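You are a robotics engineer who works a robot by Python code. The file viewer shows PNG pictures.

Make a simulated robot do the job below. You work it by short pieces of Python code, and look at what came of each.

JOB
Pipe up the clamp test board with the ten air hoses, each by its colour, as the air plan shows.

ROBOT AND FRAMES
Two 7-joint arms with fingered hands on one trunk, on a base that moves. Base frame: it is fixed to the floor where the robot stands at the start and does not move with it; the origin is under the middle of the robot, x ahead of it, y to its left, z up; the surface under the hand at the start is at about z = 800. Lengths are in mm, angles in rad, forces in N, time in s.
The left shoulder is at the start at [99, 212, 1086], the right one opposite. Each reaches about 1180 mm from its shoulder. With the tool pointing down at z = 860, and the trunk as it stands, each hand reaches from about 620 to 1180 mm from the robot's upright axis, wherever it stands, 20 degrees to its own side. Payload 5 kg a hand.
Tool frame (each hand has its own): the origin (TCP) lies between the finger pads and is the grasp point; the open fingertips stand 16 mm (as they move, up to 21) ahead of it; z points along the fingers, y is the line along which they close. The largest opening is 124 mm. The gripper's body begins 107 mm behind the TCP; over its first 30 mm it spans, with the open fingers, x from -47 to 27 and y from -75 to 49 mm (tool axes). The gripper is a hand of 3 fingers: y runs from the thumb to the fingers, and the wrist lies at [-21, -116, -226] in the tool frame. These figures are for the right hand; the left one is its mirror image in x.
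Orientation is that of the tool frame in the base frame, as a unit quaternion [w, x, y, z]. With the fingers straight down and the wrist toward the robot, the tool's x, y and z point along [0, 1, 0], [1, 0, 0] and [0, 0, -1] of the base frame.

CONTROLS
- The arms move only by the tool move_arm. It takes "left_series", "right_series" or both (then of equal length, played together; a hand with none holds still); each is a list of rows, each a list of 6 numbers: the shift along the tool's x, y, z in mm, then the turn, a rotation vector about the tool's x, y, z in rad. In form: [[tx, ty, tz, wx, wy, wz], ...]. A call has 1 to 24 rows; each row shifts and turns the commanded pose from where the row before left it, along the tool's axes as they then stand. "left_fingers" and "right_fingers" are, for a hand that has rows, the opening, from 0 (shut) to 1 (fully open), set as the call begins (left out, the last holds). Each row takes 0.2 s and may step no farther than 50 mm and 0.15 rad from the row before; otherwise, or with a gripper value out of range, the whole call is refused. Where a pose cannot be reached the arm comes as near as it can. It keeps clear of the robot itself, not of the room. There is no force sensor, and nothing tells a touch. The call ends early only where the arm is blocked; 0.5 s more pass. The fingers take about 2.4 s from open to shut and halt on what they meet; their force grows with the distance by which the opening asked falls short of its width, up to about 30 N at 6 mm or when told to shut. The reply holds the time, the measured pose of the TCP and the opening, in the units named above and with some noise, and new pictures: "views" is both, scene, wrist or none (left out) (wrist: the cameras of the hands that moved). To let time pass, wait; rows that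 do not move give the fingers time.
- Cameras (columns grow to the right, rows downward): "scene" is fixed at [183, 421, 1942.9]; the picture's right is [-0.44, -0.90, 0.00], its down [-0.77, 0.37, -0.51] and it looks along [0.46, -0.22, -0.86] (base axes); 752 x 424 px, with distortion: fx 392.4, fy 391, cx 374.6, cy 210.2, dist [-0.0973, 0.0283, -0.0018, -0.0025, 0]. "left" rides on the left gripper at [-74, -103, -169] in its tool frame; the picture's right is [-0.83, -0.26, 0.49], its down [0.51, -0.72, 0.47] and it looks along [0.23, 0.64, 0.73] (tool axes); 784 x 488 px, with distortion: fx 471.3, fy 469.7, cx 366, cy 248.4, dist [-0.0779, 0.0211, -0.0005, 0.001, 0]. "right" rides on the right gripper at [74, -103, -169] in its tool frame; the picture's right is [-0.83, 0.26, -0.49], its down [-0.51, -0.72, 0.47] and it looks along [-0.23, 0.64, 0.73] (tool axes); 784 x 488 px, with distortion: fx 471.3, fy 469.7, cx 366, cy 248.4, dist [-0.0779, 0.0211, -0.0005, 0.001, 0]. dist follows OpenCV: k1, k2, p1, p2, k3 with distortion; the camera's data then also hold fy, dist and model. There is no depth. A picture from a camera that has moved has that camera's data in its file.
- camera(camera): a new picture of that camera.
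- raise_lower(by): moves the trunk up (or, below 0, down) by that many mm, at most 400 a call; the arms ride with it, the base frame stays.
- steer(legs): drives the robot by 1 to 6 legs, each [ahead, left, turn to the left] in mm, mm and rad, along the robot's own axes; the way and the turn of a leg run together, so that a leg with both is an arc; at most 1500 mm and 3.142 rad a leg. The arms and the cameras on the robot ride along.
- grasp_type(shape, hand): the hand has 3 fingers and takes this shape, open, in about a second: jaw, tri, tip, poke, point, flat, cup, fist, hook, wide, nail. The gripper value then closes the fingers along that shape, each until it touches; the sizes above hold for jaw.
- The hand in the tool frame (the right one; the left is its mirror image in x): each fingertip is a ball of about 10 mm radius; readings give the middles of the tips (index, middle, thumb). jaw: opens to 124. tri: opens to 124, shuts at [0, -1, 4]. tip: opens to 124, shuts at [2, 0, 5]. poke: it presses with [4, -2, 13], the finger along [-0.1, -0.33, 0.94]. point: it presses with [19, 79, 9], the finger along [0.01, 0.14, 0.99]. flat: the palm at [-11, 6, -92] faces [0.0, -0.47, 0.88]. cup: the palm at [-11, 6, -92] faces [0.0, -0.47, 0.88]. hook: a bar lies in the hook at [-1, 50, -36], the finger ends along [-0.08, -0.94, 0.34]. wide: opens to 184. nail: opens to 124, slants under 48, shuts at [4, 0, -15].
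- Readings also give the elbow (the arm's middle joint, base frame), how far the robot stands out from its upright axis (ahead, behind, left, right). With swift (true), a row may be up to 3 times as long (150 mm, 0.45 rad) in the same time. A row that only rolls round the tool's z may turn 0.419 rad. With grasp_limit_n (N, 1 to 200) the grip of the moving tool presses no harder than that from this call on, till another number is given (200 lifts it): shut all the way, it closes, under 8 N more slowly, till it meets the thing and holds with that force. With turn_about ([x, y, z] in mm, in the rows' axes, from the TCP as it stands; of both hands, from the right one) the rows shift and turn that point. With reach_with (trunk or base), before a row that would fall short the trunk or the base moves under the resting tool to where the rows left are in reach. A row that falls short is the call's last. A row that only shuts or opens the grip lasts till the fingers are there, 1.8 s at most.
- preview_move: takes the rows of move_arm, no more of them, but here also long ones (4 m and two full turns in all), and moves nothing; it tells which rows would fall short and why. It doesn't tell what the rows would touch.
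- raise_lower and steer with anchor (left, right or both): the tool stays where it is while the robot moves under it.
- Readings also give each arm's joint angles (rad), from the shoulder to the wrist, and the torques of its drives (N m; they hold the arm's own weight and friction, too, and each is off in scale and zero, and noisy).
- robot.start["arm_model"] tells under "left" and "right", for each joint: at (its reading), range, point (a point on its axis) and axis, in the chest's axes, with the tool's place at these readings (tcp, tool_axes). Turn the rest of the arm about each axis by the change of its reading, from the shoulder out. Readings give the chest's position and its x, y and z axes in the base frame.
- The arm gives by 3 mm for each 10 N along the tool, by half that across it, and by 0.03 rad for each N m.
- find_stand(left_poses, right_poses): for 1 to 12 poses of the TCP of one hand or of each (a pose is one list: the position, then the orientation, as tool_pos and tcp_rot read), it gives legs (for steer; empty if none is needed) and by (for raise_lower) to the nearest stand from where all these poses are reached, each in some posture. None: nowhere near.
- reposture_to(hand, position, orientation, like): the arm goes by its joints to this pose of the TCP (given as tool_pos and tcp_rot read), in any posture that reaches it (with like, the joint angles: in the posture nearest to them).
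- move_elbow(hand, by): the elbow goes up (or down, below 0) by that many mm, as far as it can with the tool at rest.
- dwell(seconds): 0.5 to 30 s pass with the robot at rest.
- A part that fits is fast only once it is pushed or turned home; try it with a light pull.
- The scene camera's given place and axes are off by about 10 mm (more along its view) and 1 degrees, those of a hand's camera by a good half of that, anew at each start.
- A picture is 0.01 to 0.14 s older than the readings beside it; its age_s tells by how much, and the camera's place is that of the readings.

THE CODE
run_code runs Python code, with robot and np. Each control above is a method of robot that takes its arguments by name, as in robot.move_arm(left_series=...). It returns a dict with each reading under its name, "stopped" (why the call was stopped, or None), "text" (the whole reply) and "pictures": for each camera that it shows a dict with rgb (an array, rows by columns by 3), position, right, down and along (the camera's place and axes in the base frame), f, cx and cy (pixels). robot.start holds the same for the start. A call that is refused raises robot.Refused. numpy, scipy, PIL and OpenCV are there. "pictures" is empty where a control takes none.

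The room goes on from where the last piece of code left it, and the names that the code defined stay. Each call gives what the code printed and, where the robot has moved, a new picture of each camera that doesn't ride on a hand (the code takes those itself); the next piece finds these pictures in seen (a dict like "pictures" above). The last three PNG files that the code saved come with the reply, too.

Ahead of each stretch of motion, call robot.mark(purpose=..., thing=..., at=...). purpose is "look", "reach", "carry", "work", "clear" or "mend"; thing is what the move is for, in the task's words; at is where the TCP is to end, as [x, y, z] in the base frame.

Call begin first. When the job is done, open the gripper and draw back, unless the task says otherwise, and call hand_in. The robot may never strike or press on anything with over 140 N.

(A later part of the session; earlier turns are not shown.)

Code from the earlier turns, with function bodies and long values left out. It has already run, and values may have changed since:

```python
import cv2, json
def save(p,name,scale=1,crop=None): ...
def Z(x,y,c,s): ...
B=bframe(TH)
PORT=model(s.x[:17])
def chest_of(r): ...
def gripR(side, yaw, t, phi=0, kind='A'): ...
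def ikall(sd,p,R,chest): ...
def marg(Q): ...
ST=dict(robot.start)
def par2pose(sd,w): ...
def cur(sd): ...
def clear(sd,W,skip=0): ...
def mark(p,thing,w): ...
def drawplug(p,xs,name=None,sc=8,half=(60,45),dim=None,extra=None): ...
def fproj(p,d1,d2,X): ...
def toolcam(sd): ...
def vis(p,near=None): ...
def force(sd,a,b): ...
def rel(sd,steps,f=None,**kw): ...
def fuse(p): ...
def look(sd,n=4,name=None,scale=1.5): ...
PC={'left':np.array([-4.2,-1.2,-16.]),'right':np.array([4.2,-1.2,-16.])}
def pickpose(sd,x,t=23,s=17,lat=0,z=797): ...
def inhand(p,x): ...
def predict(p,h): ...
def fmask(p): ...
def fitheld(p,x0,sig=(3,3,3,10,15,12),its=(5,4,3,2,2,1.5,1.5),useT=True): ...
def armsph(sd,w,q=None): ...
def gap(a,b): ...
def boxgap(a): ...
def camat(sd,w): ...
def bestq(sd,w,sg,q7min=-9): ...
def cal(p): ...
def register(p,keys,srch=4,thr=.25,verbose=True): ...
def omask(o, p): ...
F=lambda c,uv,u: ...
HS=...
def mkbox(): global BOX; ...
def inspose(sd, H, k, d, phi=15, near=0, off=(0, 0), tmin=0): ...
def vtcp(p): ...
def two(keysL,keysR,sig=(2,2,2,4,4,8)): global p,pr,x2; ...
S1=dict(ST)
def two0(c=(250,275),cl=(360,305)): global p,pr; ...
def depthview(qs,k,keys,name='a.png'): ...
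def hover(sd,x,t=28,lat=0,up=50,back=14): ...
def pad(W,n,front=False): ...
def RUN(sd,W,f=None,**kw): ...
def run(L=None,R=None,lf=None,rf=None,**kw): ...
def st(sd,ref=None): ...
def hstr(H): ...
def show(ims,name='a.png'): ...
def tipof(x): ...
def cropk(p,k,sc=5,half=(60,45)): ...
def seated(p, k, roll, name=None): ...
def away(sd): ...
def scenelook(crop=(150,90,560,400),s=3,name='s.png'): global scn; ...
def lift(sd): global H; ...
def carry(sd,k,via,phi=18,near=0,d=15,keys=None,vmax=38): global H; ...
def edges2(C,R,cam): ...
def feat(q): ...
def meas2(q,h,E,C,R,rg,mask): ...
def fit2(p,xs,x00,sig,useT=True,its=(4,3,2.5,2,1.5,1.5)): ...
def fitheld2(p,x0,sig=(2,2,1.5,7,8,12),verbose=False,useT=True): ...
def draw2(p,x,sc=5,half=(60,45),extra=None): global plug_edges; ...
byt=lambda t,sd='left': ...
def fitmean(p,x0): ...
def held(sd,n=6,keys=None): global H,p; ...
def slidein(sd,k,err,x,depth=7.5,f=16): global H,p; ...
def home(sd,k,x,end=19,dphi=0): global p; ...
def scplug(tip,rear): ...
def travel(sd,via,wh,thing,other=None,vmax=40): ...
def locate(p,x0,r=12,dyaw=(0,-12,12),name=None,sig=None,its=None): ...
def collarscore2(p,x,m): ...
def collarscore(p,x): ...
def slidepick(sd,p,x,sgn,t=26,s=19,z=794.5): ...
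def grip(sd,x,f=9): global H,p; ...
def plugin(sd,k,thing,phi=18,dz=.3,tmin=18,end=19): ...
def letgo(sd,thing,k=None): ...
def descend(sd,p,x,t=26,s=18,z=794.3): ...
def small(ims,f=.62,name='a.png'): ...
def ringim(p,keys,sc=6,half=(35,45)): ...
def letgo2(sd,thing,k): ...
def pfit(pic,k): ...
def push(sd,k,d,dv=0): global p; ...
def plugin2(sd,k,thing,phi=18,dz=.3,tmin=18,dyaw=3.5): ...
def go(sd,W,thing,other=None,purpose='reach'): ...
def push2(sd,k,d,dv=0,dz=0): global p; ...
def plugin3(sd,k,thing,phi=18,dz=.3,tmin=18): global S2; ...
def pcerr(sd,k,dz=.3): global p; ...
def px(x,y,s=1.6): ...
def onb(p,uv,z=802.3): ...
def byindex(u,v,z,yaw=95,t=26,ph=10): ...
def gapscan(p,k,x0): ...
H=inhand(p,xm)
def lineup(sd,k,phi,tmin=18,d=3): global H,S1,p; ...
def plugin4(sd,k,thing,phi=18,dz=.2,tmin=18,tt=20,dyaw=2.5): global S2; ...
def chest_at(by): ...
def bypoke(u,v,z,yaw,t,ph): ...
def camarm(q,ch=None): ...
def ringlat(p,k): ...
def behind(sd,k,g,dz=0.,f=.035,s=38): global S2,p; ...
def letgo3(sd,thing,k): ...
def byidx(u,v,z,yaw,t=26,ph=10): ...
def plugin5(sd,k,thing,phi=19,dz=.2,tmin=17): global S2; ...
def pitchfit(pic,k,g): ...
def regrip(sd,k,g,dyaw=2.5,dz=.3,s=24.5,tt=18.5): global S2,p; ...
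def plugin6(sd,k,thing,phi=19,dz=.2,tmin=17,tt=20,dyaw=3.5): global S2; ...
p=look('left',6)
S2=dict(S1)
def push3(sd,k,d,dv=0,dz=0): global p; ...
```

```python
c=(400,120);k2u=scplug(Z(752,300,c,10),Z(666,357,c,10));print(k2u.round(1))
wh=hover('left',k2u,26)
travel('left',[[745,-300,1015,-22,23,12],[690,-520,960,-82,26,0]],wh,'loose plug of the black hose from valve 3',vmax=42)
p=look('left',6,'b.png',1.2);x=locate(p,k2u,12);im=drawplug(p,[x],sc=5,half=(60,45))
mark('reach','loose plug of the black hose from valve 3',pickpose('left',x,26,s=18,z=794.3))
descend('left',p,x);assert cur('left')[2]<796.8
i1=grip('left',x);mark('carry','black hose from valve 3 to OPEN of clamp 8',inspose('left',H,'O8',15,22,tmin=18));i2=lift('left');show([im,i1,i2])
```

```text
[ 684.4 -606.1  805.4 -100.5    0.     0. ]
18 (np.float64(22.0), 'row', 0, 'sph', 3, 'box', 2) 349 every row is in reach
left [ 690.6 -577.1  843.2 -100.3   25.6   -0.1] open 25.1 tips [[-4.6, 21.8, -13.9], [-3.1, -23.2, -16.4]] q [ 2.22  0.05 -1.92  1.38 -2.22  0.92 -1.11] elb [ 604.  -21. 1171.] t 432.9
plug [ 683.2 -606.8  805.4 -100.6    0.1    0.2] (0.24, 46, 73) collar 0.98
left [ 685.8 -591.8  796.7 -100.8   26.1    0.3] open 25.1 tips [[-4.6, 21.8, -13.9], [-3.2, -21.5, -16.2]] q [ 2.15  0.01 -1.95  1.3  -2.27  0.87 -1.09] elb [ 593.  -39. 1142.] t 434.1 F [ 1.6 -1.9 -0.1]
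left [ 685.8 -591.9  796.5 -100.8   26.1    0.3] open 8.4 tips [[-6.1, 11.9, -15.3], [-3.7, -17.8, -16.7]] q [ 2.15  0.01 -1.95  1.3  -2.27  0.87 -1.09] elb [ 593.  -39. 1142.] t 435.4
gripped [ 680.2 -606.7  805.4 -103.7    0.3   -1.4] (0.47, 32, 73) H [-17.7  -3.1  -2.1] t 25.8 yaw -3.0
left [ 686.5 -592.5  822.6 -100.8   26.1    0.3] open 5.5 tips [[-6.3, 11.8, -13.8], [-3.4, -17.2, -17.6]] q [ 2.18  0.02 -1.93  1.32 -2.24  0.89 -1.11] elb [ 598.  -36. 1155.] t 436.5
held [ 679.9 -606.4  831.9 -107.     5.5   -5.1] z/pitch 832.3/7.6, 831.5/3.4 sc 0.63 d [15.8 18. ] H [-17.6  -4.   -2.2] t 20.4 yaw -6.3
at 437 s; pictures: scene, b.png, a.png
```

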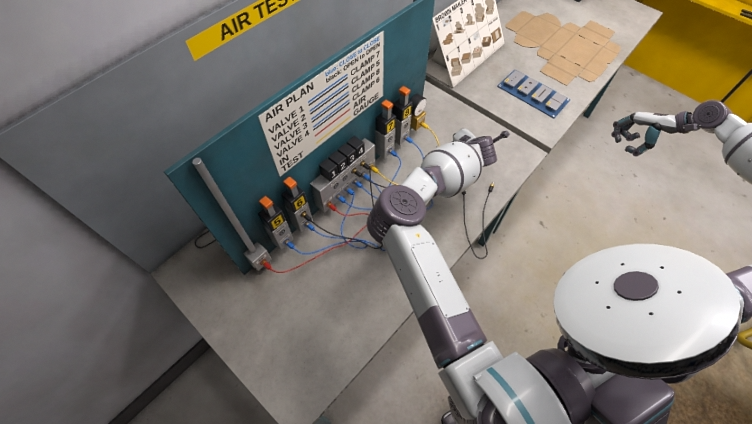

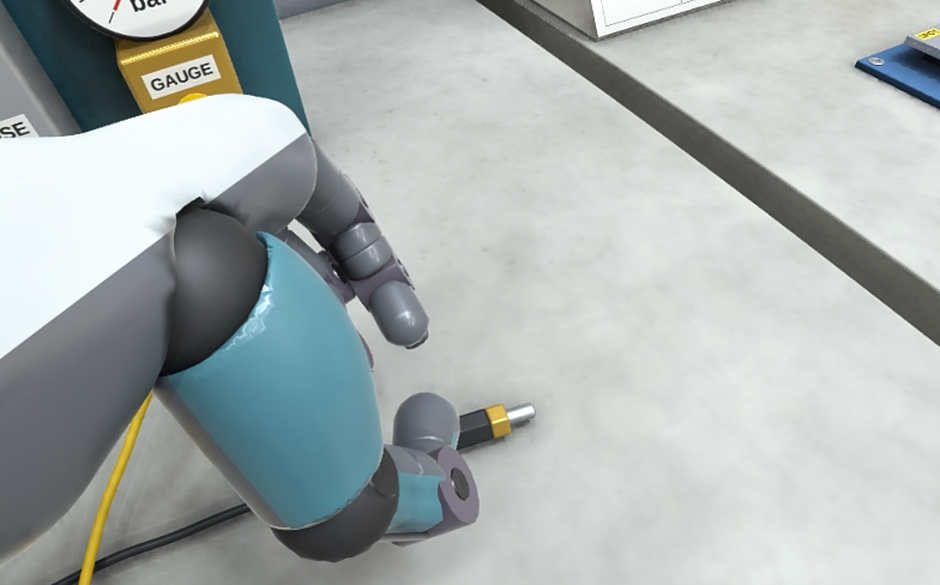

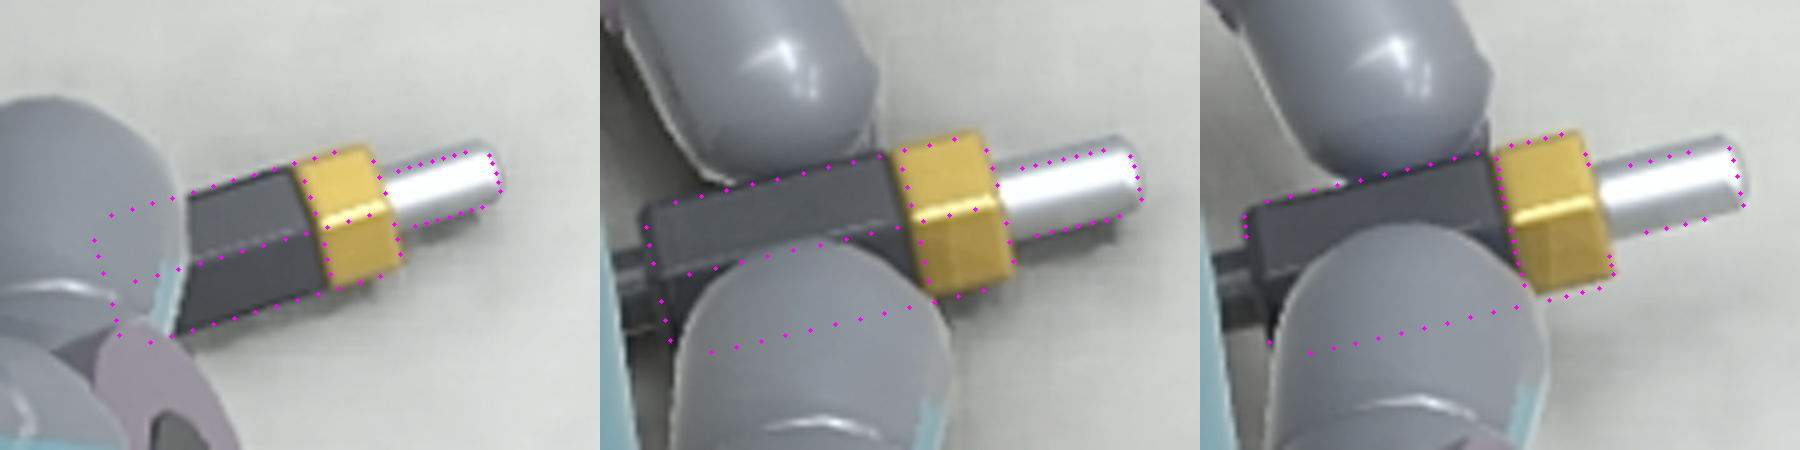

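```python
x,im=carry('left','O8',[[700,-575,890,-90,26,2],[735,-495,955,-42,23,12],[770,-452,955,-3,20,20]],phi=22,near=0,vmax=30)
save(p,'b.png',1.3);show([im])
```

```text
17 (np.float64(37.1), 'row', 14, 'sph', 8, 'box', 17) 339 every row is in reach
left [ 840.9 -444.4  922.5    6.7   18.3   21.9] open 4.3 tips [[-6.3, 11.8, -13.8], [-2.8, -15.3, -16.6]] q [ 2.2  -0.09 -1.7   0.76 -1.75  1.73 -0.09] elb [ 566.  -81. 1175.] t 440.2
held [ 856.4 -439.8  931.     8.6    6.4  -23.6] z/pitch 931.3/8.2, 930.7/4.7 sc 0.83 d [15.  17.4] H [-18.4  -1.2  -3.5] t 11.6 yaw -0.7
tip [ 868.3 -438.   932.4] port [ 883.5 -441.3  934.2]
at 440 s; pictures: scene, b.png, a.png
```

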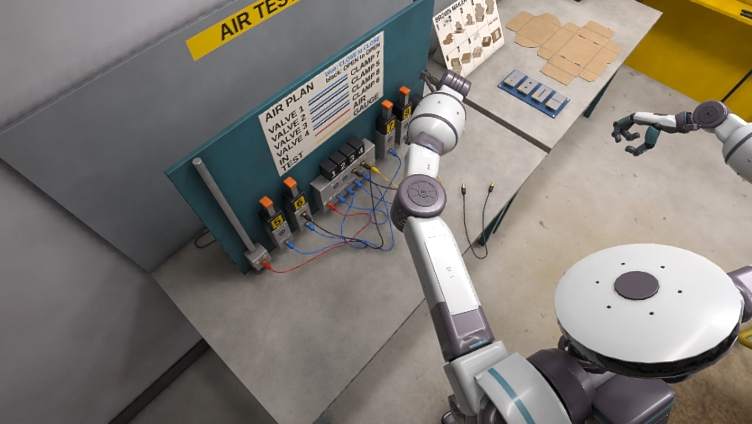

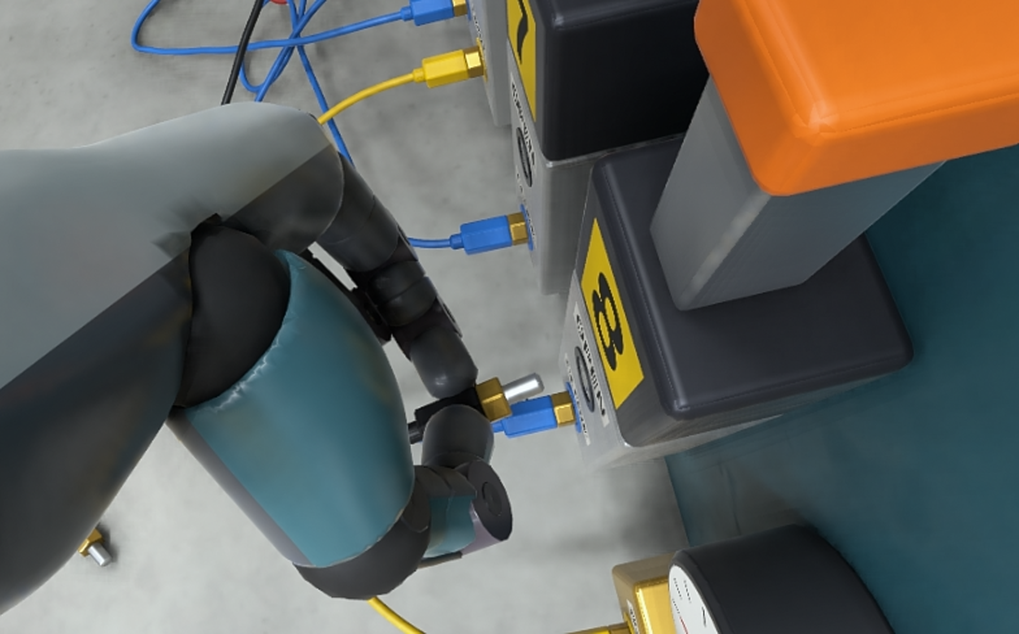

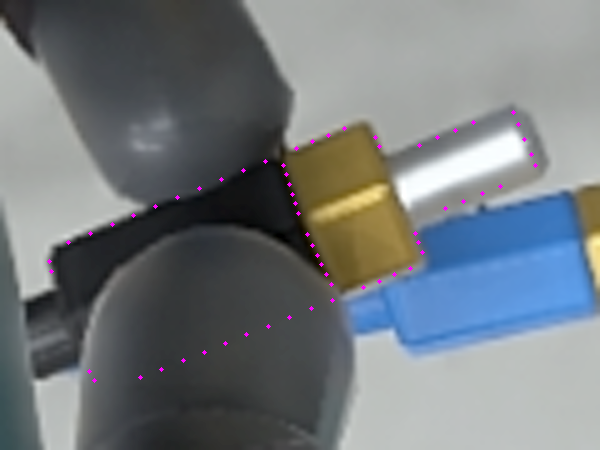

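```python
def plugin6(sd,k,thing,phi=19,dz=.1,tmin=17,tt=20,dyaw=3.5):
    global S2
    mark('work',thing,inspose(sd,H,k,-8,phi,tmin=tmin))
    err,i0,x=lineup(sd,k,phi,tmin);err[2]+=dz
    if np.abs(err[1:]).max()>2.9: show([i0]);raise RuntimeError('line-up doubtful')
    x,i1=slidein(sd,k,err,x,7.8);g=(B.T@PORT[k])[0]-x[0]
    if g>8.5: show([i0,i1]);raise RuntimeError('not entered')
    S2=dict(S1);g,i2,xx,e=regrip(sd,k,g,dyaw,-.2,tt=tt,s=23)
    if g[0]>9.5 or g[1]<.35 or ST[sd+'_opening']<8.3 or abs(e[2])>2.2: show([i0,i1,i2]);raise RuntimeError('regrip doubtful')
    g,i3=push3(sd,k,g[0]+10.5,np.clip(e[1]-2.4,-2.5,.3),np.clip(e[2]*.6,-1,1))
    show([cv2.resize(i,None,fx=.65,fy=.65,interpolation=cv2.INTER_AREA) for i in [i0,i1,i2,i3]])
plugin6('left','O8','black hose plug into OPEN of clamp 8',phi=22,tmin=16,tt=21)
```

```text
clear (np.float64(13.5), 'row', 0, 'sph', 3, 'box', 17)
left [ 850.5 -445.9  925.3    0.7   15.5   22.2] open 3.8 tips [[-6.3, 11.8, -13.8], [-2.9, -16.2, -15.4]] q [ 2.22 -0.08 -1.69  0.74 -1.74  1.71 -0.25] elb [ 572.  -71. 1175.] t 441.2
ring [0. 0. 0.] 0.23 21.5 tip [ 879.1 -443.2  934.7] pred [ 879.2 -442.4  934.7] to go [ 4.4  1.9 -0.4] 0.78
left [ 862.4 -443.5  926.4    0.7   15.7   22.3] open 3.4 tips [[-6.3, 11.8, -13.8], [-2.9, -16.2, -15.4]] q [ 2.21 -0.09 -1.69  0.69 -1.74  1.7  -0.28] elb [ 568.  -82. 1174.] t 442.4 F [-5.5 -0.8 -0.6]
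gap 6.8 0.68 slip -1.2
shift [-6.6 -1.8 -6.1  2.8  5.4  0. ]
before closing [ 0.1 -0.5 -0.6]
left [ 857.3 -444.7  921.7    3.3   20.8   22.2] open 5.7 tips [[-6.0, 11.3, -15.8], [-2.2, -15.0, -16.7]] q [ 2.21 -0.08 -1.72  0.77 -1.78  1.7  -0.13] elb [ 574.  -79. 1175.] t 445.0 F [0.4 0.2 2.1]
gap 6.75 plug [ 876.5 -440.7  933.9    1.4    2.3  -17.3] (0.18, 37, 73) tips [[855.6, -427.3, 933.2], [853.1, -452.1, 942.7]]
pc to axis [29.4 -0.1 -1.8]
Traceback (most recent call last):
  File "code213", line 12, in <module>
    plugin6('left','O8','black hose plug into OPEN of clamp 8',phi=22,tmin=16,tt=21)
    ~~~~~~~^^^^^^^^^^^^^^^^^^^^^^^^^^^^^^^^^^^^^^^^^^^^^^^^^^^^^^^^^^^^^^^^^^^^^^^^^
  File "code213", line 9, in plugin6
    if g[0]>9.5 or g[1]<.35 or ST[sd+'_opening']<8.3 or abs(e[2])>2.2: show([i0,i1,i2]);raise RuntimeError('regrip doubtful')
                                                                                        ^^^^^^^^^^^^^^^^^^^^^^^^^^^^^^^^^^^^^
RuntimeError: regrip doubtful
at 445 s; pictures: scene, a.png
```

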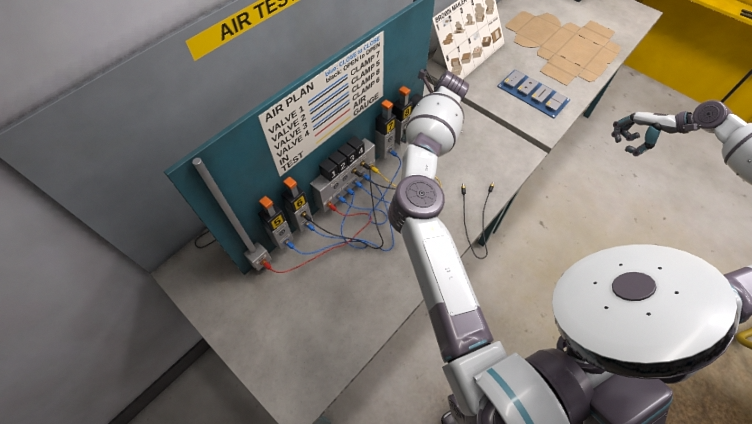

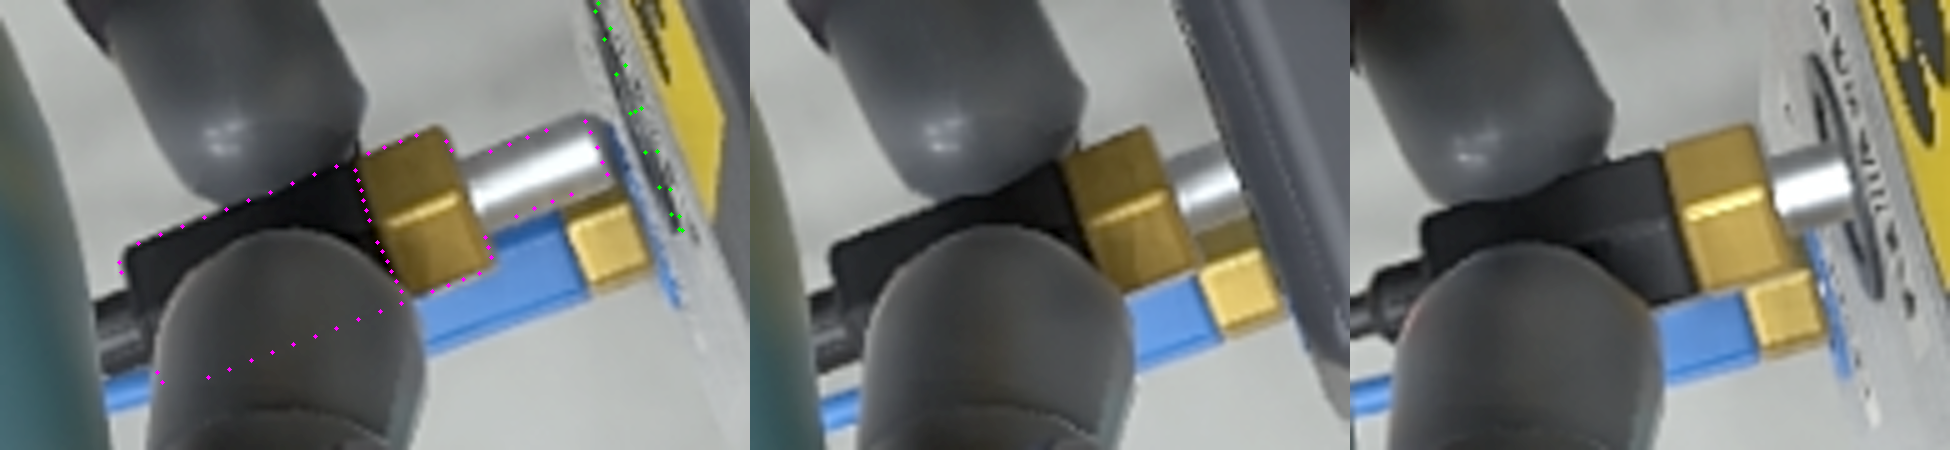

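```python
def retake(sd,k,d):
    global p,S2
    rel(sd,[[0,0,0],d],.14);S2=dict(ST);st(sd)
    rel(sd,[[0,0,0]],.025);st(sd,S2);p=look(sd,6);P5=B.T@PORT[k];g=gapscan(p,k,P5);o=B.T@ringlat(p,k)[0]
    pp,RR=vtcp(p);e=P5+o+[0,0,.3]-B.T@(pp+RR@PC[sd]);print('gap',g,'pc to axis',e.round(1));return g,cropk(p,k,7,(70,45)),e
mark('mend','black hose plug into OPEN of clamp 8',cur('left')+[0,-1,-3,0,0,0])
g,im,e=retake('left','O8',[0,-1.2,-2.2]);show([im])
```

```text
left [ 855.7 -445.3  917.6    3.3   20.8   22.2] open 18.0 tips [[-5.3, 17.3, -14.2], [-2.4, -20.0, -16.8]] q [ 2.21 -0.09 -1.72  0.76 -1.78  1.69 -0.13] elb [ 572.  -79. 1172.] t 446.7
left [ 857.5 -443.7  918.8    3.6   20.9   22.3] open 8.0 tips [[-8.8, 13.1, -14.2], [-1.1, -13.7, -17.9]] q [ 2.21 -0.09 -1.72  0.76 -1.78  1.7  -0.13] elb [ 571.  -82. 1170.] t 448.0 F [4.9 0.2 5.1]
gap (7.125, np.float64(0.78)) pc to axis [28.2 -4.1  0.3]
at 448 s; pictures: scene, a.png
```

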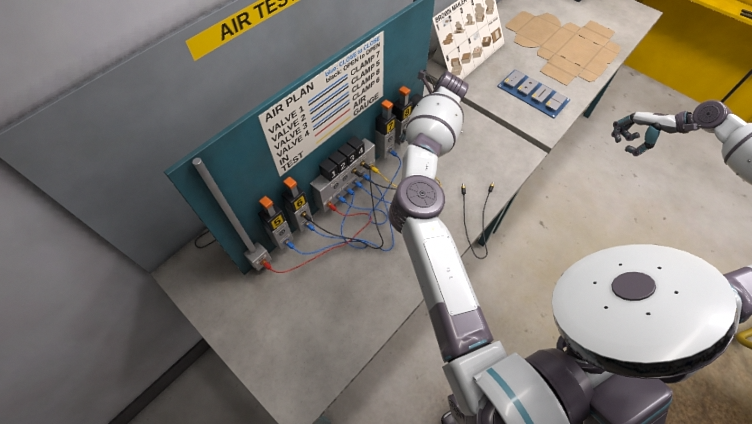

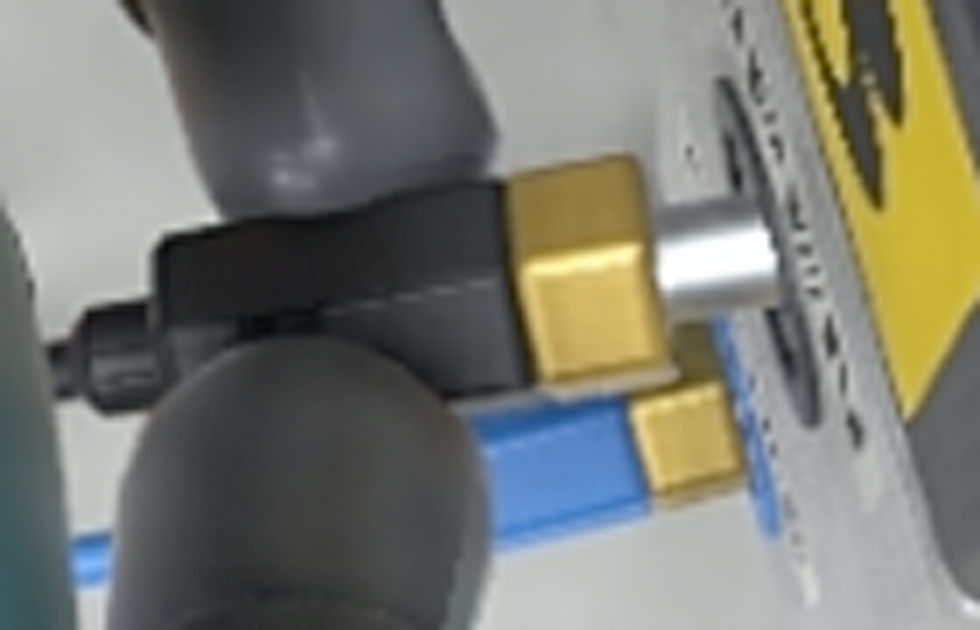

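```python
import inspect
names=[n for n,v in globals().items() if callable(v) and getattr(v,'__module__',None) in (None,'__main__','builtins') and not n.startswith('_')]
print(names)
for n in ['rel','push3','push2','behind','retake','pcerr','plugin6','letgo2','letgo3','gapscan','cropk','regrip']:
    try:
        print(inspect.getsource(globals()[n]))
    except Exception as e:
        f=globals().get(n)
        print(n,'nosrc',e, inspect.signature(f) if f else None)
```

```text
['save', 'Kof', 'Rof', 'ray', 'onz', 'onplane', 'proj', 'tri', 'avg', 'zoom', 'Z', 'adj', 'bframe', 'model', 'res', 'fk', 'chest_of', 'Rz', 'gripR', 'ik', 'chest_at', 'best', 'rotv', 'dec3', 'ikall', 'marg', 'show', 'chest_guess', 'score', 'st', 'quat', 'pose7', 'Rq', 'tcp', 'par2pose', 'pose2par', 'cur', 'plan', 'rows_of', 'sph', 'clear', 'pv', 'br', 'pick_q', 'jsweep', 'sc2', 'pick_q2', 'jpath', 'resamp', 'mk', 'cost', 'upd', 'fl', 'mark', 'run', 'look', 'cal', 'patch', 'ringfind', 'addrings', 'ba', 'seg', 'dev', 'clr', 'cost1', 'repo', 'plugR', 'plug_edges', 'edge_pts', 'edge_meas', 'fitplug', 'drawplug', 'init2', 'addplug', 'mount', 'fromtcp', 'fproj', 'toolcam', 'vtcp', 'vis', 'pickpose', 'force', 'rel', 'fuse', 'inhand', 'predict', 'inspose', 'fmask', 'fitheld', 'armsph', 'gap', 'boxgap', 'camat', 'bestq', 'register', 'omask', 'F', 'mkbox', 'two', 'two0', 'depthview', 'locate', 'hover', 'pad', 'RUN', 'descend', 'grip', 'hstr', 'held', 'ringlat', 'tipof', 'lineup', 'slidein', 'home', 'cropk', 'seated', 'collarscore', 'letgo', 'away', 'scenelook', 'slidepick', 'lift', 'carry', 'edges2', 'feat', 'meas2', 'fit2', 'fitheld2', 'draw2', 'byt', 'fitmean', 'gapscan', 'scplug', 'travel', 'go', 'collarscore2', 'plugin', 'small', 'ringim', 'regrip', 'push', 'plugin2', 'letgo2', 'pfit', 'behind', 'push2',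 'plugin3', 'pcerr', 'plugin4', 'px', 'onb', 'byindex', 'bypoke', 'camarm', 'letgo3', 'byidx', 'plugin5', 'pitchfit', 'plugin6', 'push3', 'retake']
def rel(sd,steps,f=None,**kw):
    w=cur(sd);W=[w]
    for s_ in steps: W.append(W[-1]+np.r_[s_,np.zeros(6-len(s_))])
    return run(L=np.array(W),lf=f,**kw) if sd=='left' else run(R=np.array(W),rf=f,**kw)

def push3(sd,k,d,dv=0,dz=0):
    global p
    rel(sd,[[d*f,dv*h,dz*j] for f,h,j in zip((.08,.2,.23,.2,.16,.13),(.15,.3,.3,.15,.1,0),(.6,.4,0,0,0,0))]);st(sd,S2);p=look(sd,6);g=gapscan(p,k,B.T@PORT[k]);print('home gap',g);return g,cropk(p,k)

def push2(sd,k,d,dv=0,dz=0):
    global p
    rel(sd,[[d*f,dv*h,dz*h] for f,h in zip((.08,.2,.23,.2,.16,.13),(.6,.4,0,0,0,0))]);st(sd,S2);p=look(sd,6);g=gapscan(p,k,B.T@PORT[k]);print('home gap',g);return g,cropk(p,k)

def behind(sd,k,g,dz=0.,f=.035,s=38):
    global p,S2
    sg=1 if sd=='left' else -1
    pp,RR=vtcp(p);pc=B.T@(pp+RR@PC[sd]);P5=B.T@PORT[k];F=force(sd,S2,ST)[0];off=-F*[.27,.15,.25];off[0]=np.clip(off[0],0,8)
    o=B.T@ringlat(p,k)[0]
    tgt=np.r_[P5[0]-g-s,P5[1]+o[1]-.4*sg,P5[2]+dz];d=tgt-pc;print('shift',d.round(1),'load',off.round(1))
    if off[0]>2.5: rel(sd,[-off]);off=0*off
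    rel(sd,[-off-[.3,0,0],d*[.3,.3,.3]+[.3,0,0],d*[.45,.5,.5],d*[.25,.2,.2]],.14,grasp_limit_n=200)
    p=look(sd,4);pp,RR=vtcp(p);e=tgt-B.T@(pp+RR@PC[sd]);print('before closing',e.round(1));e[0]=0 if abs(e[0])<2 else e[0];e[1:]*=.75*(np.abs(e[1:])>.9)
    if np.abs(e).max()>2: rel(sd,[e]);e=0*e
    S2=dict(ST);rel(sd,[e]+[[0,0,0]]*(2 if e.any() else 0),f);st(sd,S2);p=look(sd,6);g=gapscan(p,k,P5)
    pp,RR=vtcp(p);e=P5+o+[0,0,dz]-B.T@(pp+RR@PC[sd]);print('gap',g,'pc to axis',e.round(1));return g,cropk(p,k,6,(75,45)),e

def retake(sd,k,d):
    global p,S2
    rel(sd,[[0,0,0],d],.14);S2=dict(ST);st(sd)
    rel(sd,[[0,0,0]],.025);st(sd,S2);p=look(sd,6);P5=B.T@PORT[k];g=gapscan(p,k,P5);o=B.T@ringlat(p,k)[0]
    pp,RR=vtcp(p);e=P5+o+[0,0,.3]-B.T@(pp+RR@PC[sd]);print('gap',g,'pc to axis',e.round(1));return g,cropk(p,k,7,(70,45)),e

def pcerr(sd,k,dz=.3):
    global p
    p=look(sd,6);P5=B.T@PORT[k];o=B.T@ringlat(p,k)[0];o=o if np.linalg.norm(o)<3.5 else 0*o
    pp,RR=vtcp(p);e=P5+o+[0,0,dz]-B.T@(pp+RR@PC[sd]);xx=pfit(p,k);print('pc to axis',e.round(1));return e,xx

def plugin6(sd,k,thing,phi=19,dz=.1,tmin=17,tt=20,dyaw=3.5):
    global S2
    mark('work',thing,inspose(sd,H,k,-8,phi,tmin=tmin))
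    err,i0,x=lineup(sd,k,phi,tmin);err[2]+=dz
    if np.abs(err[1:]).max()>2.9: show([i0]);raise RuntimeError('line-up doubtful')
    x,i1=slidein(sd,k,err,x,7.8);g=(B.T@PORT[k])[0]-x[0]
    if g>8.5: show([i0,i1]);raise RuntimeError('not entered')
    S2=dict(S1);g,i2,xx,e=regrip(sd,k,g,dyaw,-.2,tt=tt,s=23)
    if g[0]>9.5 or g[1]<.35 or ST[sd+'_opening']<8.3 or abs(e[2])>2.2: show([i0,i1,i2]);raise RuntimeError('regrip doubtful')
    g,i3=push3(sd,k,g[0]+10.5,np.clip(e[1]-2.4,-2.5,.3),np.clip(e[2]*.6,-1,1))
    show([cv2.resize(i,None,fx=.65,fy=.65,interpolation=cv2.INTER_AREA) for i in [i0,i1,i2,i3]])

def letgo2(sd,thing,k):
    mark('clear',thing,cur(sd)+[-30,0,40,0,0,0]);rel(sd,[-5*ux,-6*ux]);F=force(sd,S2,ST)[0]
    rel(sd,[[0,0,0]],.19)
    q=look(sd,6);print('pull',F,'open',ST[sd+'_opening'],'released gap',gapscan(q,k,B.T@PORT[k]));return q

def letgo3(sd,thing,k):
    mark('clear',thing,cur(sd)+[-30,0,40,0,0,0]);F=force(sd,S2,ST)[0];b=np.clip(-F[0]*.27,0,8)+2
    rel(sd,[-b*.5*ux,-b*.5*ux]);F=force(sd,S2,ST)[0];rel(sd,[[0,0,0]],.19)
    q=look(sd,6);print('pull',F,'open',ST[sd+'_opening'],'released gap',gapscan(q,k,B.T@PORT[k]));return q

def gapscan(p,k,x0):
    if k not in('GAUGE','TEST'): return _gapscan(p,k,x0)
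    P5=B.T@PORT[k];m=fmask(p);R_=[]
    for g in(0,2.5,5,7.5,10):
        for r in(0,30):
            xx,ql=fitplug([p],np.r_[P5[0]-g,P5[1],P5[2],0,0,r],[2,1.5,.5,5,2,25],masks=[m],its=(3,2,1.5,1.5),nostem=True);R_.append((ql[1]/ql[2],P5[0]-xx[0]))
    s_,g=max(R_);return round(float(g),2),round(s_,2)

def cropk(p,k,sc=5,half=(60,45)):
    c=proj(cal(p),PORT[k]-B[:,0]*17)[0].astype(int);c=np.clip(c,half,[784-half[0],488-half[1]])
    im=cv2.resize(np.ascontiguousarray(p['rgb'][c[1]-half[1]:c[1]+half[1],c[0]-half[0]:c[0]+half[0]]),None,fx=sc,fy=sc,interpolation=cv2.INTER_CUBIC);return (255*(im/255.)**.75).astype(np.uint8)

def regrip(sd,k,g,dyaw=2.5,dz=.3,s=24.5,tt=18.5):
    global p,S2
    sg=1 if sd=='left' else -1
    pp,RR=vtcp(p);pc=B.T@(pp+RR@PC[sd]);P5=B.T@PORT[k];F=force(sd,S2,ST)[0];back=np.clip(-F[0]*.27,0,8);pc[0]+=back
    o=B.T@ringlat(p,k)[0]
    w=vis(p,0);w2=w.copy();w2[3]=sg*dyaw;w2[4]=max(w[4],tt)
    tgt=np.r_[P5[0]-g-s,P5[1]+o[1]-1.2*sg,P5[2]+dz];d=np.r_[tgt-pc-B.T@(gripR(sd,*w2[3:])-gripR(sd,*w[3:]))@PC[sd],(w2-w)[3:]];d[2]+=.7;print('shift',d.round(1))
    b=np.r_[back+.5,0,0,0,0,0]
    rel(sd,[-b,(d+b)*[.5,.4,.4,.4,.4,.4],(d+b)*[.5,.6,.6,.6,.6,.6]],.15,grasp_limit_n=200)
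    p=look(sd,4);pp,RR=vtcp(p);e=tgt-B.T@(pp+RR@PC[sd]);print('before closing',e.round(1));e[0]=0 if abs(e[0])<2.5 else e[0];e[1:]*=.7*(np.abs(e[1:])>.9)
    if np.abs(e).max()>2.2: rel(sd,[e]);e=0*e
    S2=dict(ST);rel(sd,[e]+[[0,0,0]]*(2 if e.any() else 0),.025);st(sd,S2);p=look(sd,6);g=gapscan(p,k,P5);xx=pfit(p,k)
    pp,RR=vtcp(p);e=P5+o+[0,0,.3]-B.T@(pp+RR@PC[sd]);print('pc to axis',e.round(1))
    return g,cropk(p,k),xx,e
at 448 s; pictures: none, as the robot has not moved
```

```python
e,xx=pcerr('left','O8');print(xx, gapscan(p,'O8',B.T@PORT['O8']));st('left',S2)
show([cropk(p,'O8',7,(70,45))]);save(p['rgb'],'w.png')
```

```text
gap 7.125 plug [ 876.4 -440.6  934.    -6.     5.2   30.8] (0.43, 41, 73) tips [[859.8, -425.5, 929.2], [852.8, -450.5, 940.0]]
pc to axis [28.2 -4.1  0.3]
[ 876.367 -440.559  934.025   -6.049    5.221   30.829] (7.125, np.float64(0.78))
left [ 857.5 -443.7  918.8    3.6   20.9   22.3] open 8.0 tips [[-8.8, 13.1, -14.2], [-1.1, -13.7, -17.9]] q [ 2.21 -0.09 -1.72  0.76 -1.78  1.7  -0.13] elb [ 571.  -82. 1170.] t 448.0 F [4.9 0.2 5.1]
Traceback (most recent call last):
  File "code217", line 2, in <module>
    show([cropk(p,'O8',7,(70,45))]);save(p['rgb'],'w.png')
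                                    ~~~~^^^^^^^^^^^^^^^^^^
  File "code1", line 7, in save
    im=Image.fromarray(p['rgb'])
                       ~^^^^^^^
IndexError: only integers, slices (`:`), ellipsis (`...`), numpy.newaxis (`None`) and integer or boolean arrays are valid indices
at 448 s; pictures: a.png
```

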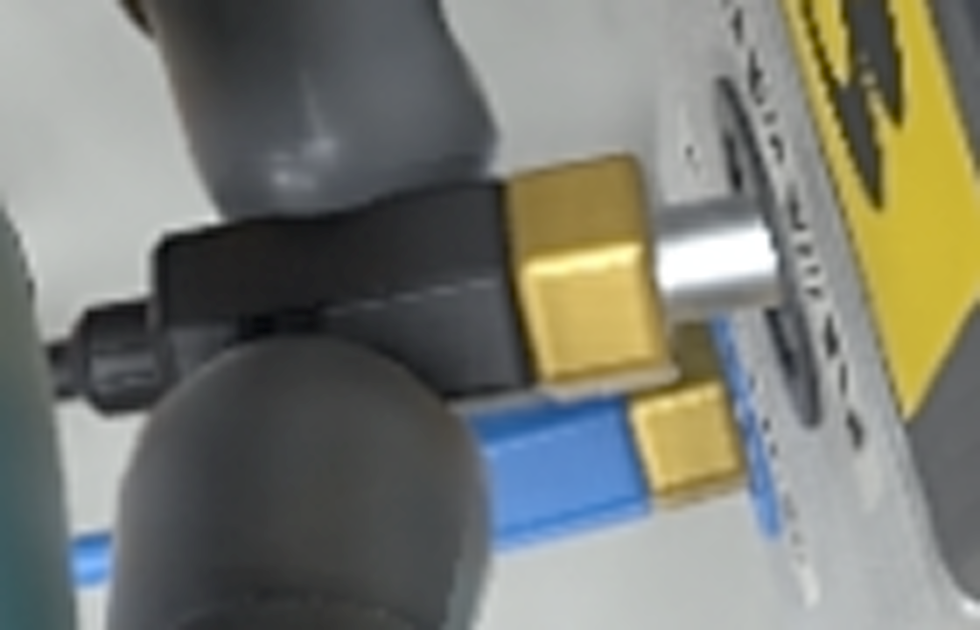

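```python
mark('work','black hose second plug into clamp 8 OPEN',cur('left')+[8,-3,0,0,0,0])
rel('left',[[0,-1.8,.3],[.5,-1.7,.3]]);st('left',S2)
e,xx=pcerr('left','O8');show([cropk(p,'O8',7,(70,45))])
```

```text
left [ 857.6 -449.2  918.9    3.4   21.    21.9] open 8.6 tips [[-6.1, 12.9, -15.3], [-1.7, -15.8, -18.1]] q [ 2.21 -0.1  -1.72  0.74 -1.78  1.7  -0.13] elb [ 569.  -85. 1173.] t 448.9 F [2.2 0.6 4.1]
ring reading dropped [0.  2.9 0.6]
gap 7.75 plug [ 876.4 -442.7  934.9    3.     8.2   24.5] (0.32, 45, 85) tips [[856.5, -430.7, 929.6], [852.9, -457.2, 941.3]]
pc to axis [28.7  2.9  0.5]
at 449 s; pictures: scene, a.png
```

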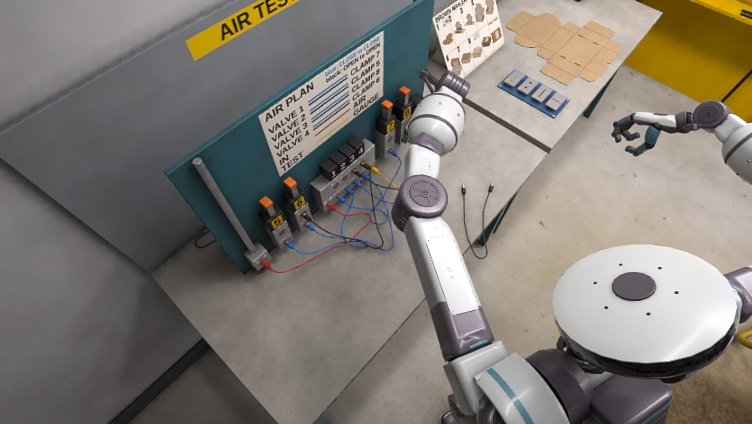

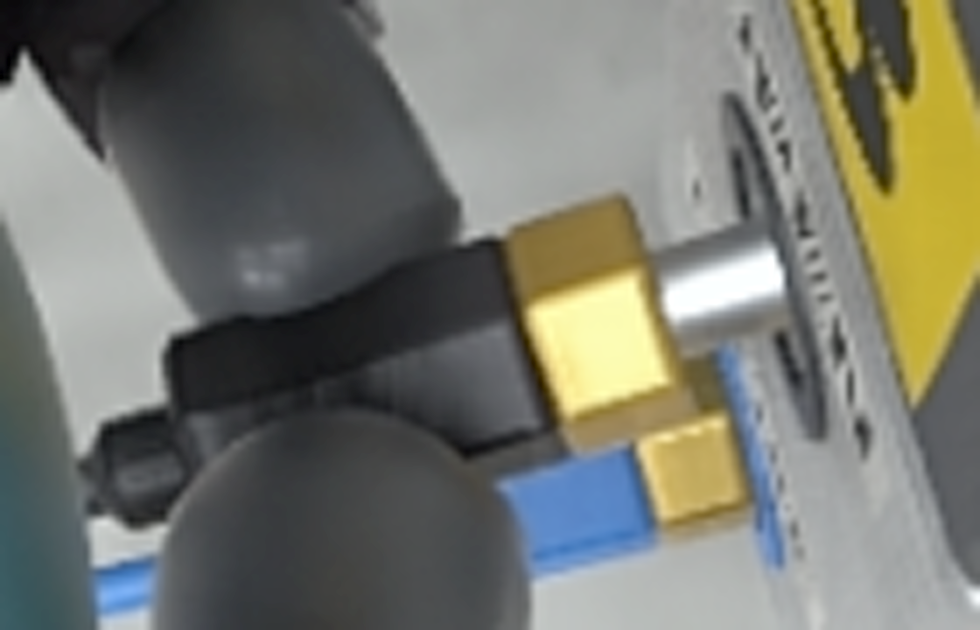

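```python
g,i3=push3('left','O8',17.5,.5,.5);show([i3])
```

```text
left [ 867.8 -448.5  922.5    3.4   21.3   22.1] open 9.6 tips [[-6.5, 14.0, -14.6], [-0.3, -12.8, -20.4]] q [ 2.2  -0.12 -1.72  0.67 -1.79  1.68 -0.17] elb [ 562.  -93. 1169.] t 450.4 F [-15.3   1.6   0.2]
home gap (1.375, np.float64(0.47))
at 450 s; pictures: scene, a.png
```

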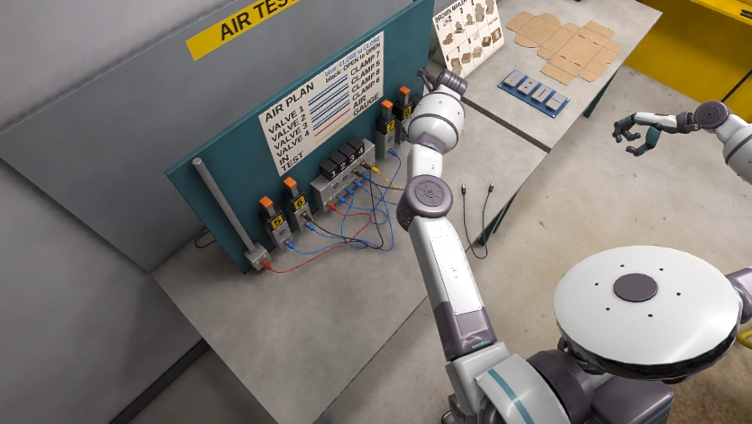

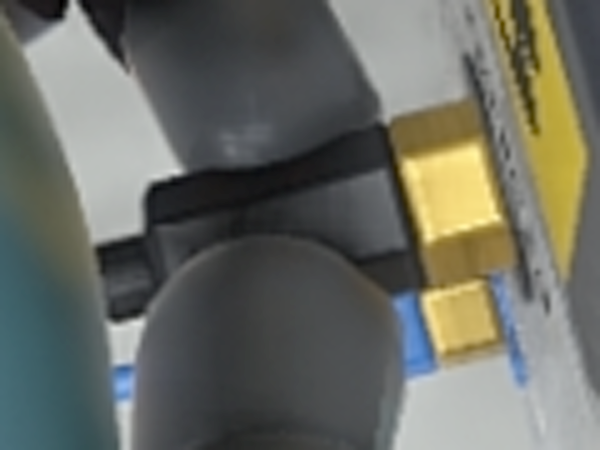

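```python
q=letgo2('left','black hose in clamp 8 OPEN','O8');st('left');show([cropk(q,'O8',6,(70,45))])
scenelook((150,130,420,330),4,'s.png')
```

```text
pull [ 3.7 -0.5  7.7] open 24.6 released gap (1.25, np.float64(0.83))
left [ 862.7 -447.8  918.3    3.5   21.2   22. ] open 24.6 tips [[-4.9, 22.1, -14.2], [-2.8, -22.8, -17.2]] q [ 2.21 -0.11 -1.72  0.71 -1.79  1.69 -0.15] elb [ 566.  -92. 1166.] t 452.8
at 453 s; pictures: scene, a.png, s.png
```

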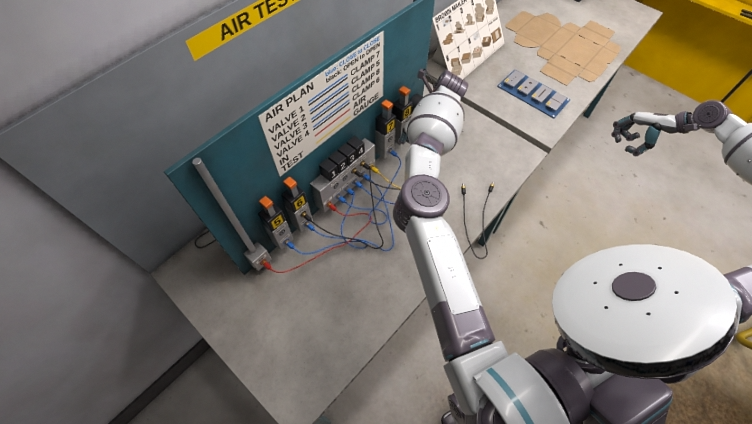

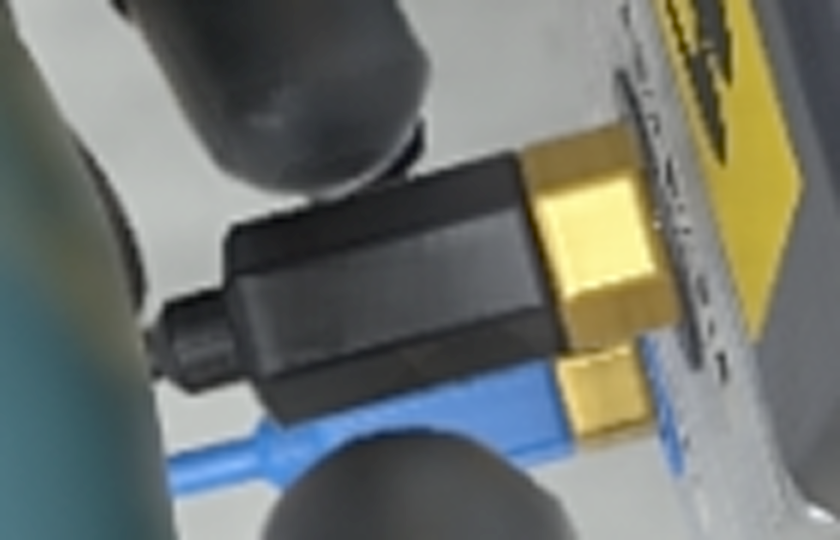

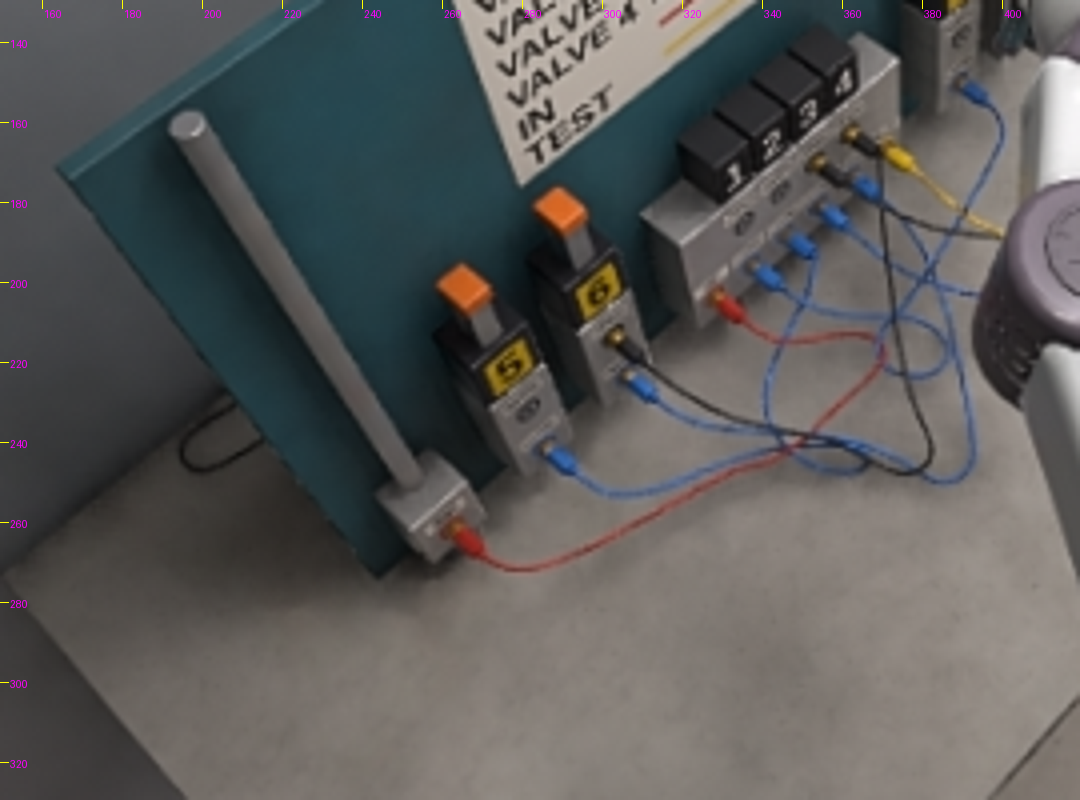

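```python
am=robot.start['arm_model']['left']
print({k:(v if k!='joints' else None) for k,v in am.items()})
for j in am['joints']: print(j)
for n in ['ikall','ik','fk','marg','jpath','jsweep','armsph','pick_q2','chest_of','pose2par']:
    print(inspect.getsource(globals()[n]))
print(HS)
```

```text
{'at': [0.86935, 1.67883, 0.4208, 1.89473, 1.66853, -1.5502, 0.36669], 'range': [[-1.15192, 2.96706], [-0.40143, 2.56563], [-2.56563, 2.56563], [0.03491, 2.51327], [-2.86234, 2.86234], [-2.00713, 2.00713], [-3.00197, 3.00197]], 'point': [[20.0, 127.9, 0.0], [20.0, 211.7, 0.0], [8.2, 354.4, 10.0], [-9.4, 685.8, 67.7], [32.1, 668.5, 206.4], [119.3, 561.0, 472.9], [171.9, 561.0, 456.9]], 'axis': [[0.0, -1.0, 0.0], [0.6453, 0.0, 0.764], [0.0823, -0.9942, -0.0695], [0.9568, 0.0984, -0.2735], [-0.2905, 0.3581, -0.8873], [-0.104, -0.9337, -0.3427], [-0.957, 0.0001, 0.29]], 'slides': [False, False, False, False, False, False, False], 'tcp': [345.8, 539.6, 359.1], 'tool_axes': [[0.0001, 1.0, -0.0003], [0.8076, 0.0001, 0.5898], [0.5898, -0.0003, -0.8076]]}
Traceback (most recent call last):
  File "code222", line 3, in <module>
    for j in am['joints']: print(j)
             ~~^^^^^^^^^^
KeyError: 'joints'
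at 453 s; pictures: none, as the robot has not moved
```

```python
def sols(w,ez=None):
    Q,E=ikall('left',*par2pose('left',w),chest_of(ST));out=[]
    for sg in(1,-1):
        ok=(E[:,2]>920)&(Q[:,1]<1.9)&(Q[:,0]>0)&(Q[:,2]<1)&(Q[:,5]*sg>0)
        if ok.any():
            Qs,Es=Q[ok],E[ok];i=marg(Qs).argmax();out.append('sg%d m%.2f q%s elb%s ez %d..%d cam%s'%(sg,marg(Qs[i]),Qs[i].round(2),(B.T@Es[i]).round(),Es[:,2].min(),Es[:,2].max(),camarm(Qs[i])))
        else: out.append('sg%d none'%sg)
    return '\n   '.join(out)
print(np.degrees(np.arctan2(B[1,0],B[0,0])))
for a in [(1126,288,811.5,250,22,-19),(1126,288,811.5,270,22,-10),(1126,300,811.5,270,15,-10),(1126,420,811.5,250,22,-19),(900,420,811.5,250,22,-10),(700,420,811.5,250,22,0),(540,420,811.5,250,22,0),(700,100,1000,120,22,0),(700,100,1000,-60,22,0)]:
    w=bypoke(*a);print(a,w.round(),'wrist',(w[:3]+B.T@gripR('left',*w[3:])@[21,-116,-226]).round(),'cam',(w[:3]+B.T@gripR('left',*w[3:])@[-78,-114,-181]).round(),clear('left',[w],6));print('   '+sols(w))
```

```text
21.516359165545044
(1126, 288, 811.5, 250, 22, -19) [1126.  294.  812.  250.   22.  -19.] wrist [997. 452. 965.] cam [963. 349. 962.] (np.float64(-18.0), 'row', 0, 'sph', 7, 'box', 7)
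   sg1 m0.52 q[ 1.57  0.6   0.43  0.56 -2.26  1.18  2.35] elb[581. 302. 963.] ez 962..1121 cam(57, 96)
   sg-1 m0.52 q[ 1.69  0.48  0.96  0.56  0.34 -1.28 -0.94] elb[601. 255. 983.] ez 962..1121 cam(67, 89)
(1126, 288, 811.5, 270, 22, -10) [1124.  294.  813.  270.   22.  -10.] wrist [975. 398. 991.] cam [978. 289. 987.] (np.float64(-15.7), 'row', 0, 'sph', 7, 'box', 7)
   sg1 m0.21 q[ 2.29  0.98 -2.36  0.88 -0.34  0.33  2.78] elb[ 568.  417. 1163.] ez 1138..1173 cam(-24, 109)
   sg-1 m0.85 q[ 1.38  0.71  0.01  0.88  0.91 -1.   -0.05] elb[540. 352. 922.] ez 922..1162 cam(-1, 112)
(1126, 300, 811.5, 270, 15, -10) [1124.  306.  813.  270.   15.  -10.] wrist [ 973.  385. 1003.] cam [978. 277. 986.] (np.float64(-14.8), 'row', 0, 'sph', 7, 'box', 7)
   sg1 m0.11 q[ 1.84  1.07 -1.38  0.93 -1.57  0.56 -2.89] elb[ 541.  447. 1073.] ez 975..1131 cam(-37, 105)
   sg-1 m0.89 q[ 1.38  0.73 -0.05  0.93  0.81 -1.    0.  ] elb[538. 359. 925.] ez 922..1182 cam(-6, 111)
(1126, 420, 811.5, 250, 22, -19) [1126.  426.  812.  250.   22.  -19.] wrist [997. 584. 965.] cam [963. 481. 962.] (np.float64(-18.0), 'row', 0, 'sph', 7, 'box', 7)
   sg1 none
   sg-1 none
(900, 420, 811.5, 250, 22, -10) [901. 426. 813. 250.  22. -10.] wrist [796. 575. 991.] cam [761. 472. 987.] (np.float64(37.5), 'row', 0, 'sph', 8, 'box', 0)
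   sg1 m0.49 q[ 0.88  1.53 -0.6   1.31 -0.71  0.66  2.51] elb[ 372.  594. 1118.] ez 932..1138 cam(13, 111)
   sg-1 m1.02 q[ 0.57  1.18  0.21  1.31  1.77 -0.99 -0.37] elb[354. 566. 970.] ez 932..1138 cam(26, 109)
(700, 420, 811.5, 250, 22, 0) [701. 426. 813. 250.  22.   0.] wrist [ 627.  564. 1015.] cam [ 592.  461. 1010.] (np.float64(48.1), 'row', 0, 'sph', 8, 'box', 0)
   sg1 m0.36 q[ 1.53  1.9  -1.45  1.8  -0.74  0.54  2.65] elb[ 242.  632. 1220.] ez 1166..1220 cam(-2, 111)
   sg-1 m0.67 q[ 1.94  1.9  -1.72  1.8   2.17 -0.65 -0.33] elb[ 219.  641. 1167.] ez 1166..1220 cam(-1, 112)
(540, 420, 811.5, 250, 22, 0) [541. 426. 813. 250.  22.   0.] wrist [ 467.  564. 1015.] cam [ 432.  461. 1010.] (np.float64(48.1), 'row', 0, 'sph', 8, 'box', 0)
   sg1 none
   sg-1 none
(700, 100, 1000, 120, 22, 0) [ 704.   95. 1001.  120.   22.    0.] wrist [ 857.   63. 1203.] cam [ 801.  156. 1199.] (np.float64(14.9), 'row', 0, 'sph', 12, 'box', 1)
   sg1 m0.25 q[ 2.72  0.85 -2.31  1.56 -0.6   1.75  1.52] elb[ 560.  376. 1307.] ez 1182..1350 cam(102, 44)
   sg-1 m0.25 q[ 2.72  0.85 -2.31  1.56  2.54 -1.75 -1.63] elb[ 560.  376. 1307.] ez 1182..1350 cam(103, 44)
(700, 100, 1000, -60, 22, 0) [ 696.  105. 1001.  -60.   22.    0.] wrist [ 543.  137. 1203.] cam [ 599.   44. 1199.] (np.float64(146.8), 'row', 0, 'sph', 6, 'box', 8)
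   sg1 m0.08 q[ 0.03  1.81  0.62  2.43 -2.13  1.39 -1.02] elb[ 415.  559. 1245.] ez 938..1280 cam(-105, 38)
   sg-1 m0.08 q[ 0.03  1.81  0.62  2.43  1.01 -1.39  2.12] elb[ 415.  559. 1245.] ez 938..1280 cam(-105, 38)
at 453 s; pictures: none, as the robot has not moved
```

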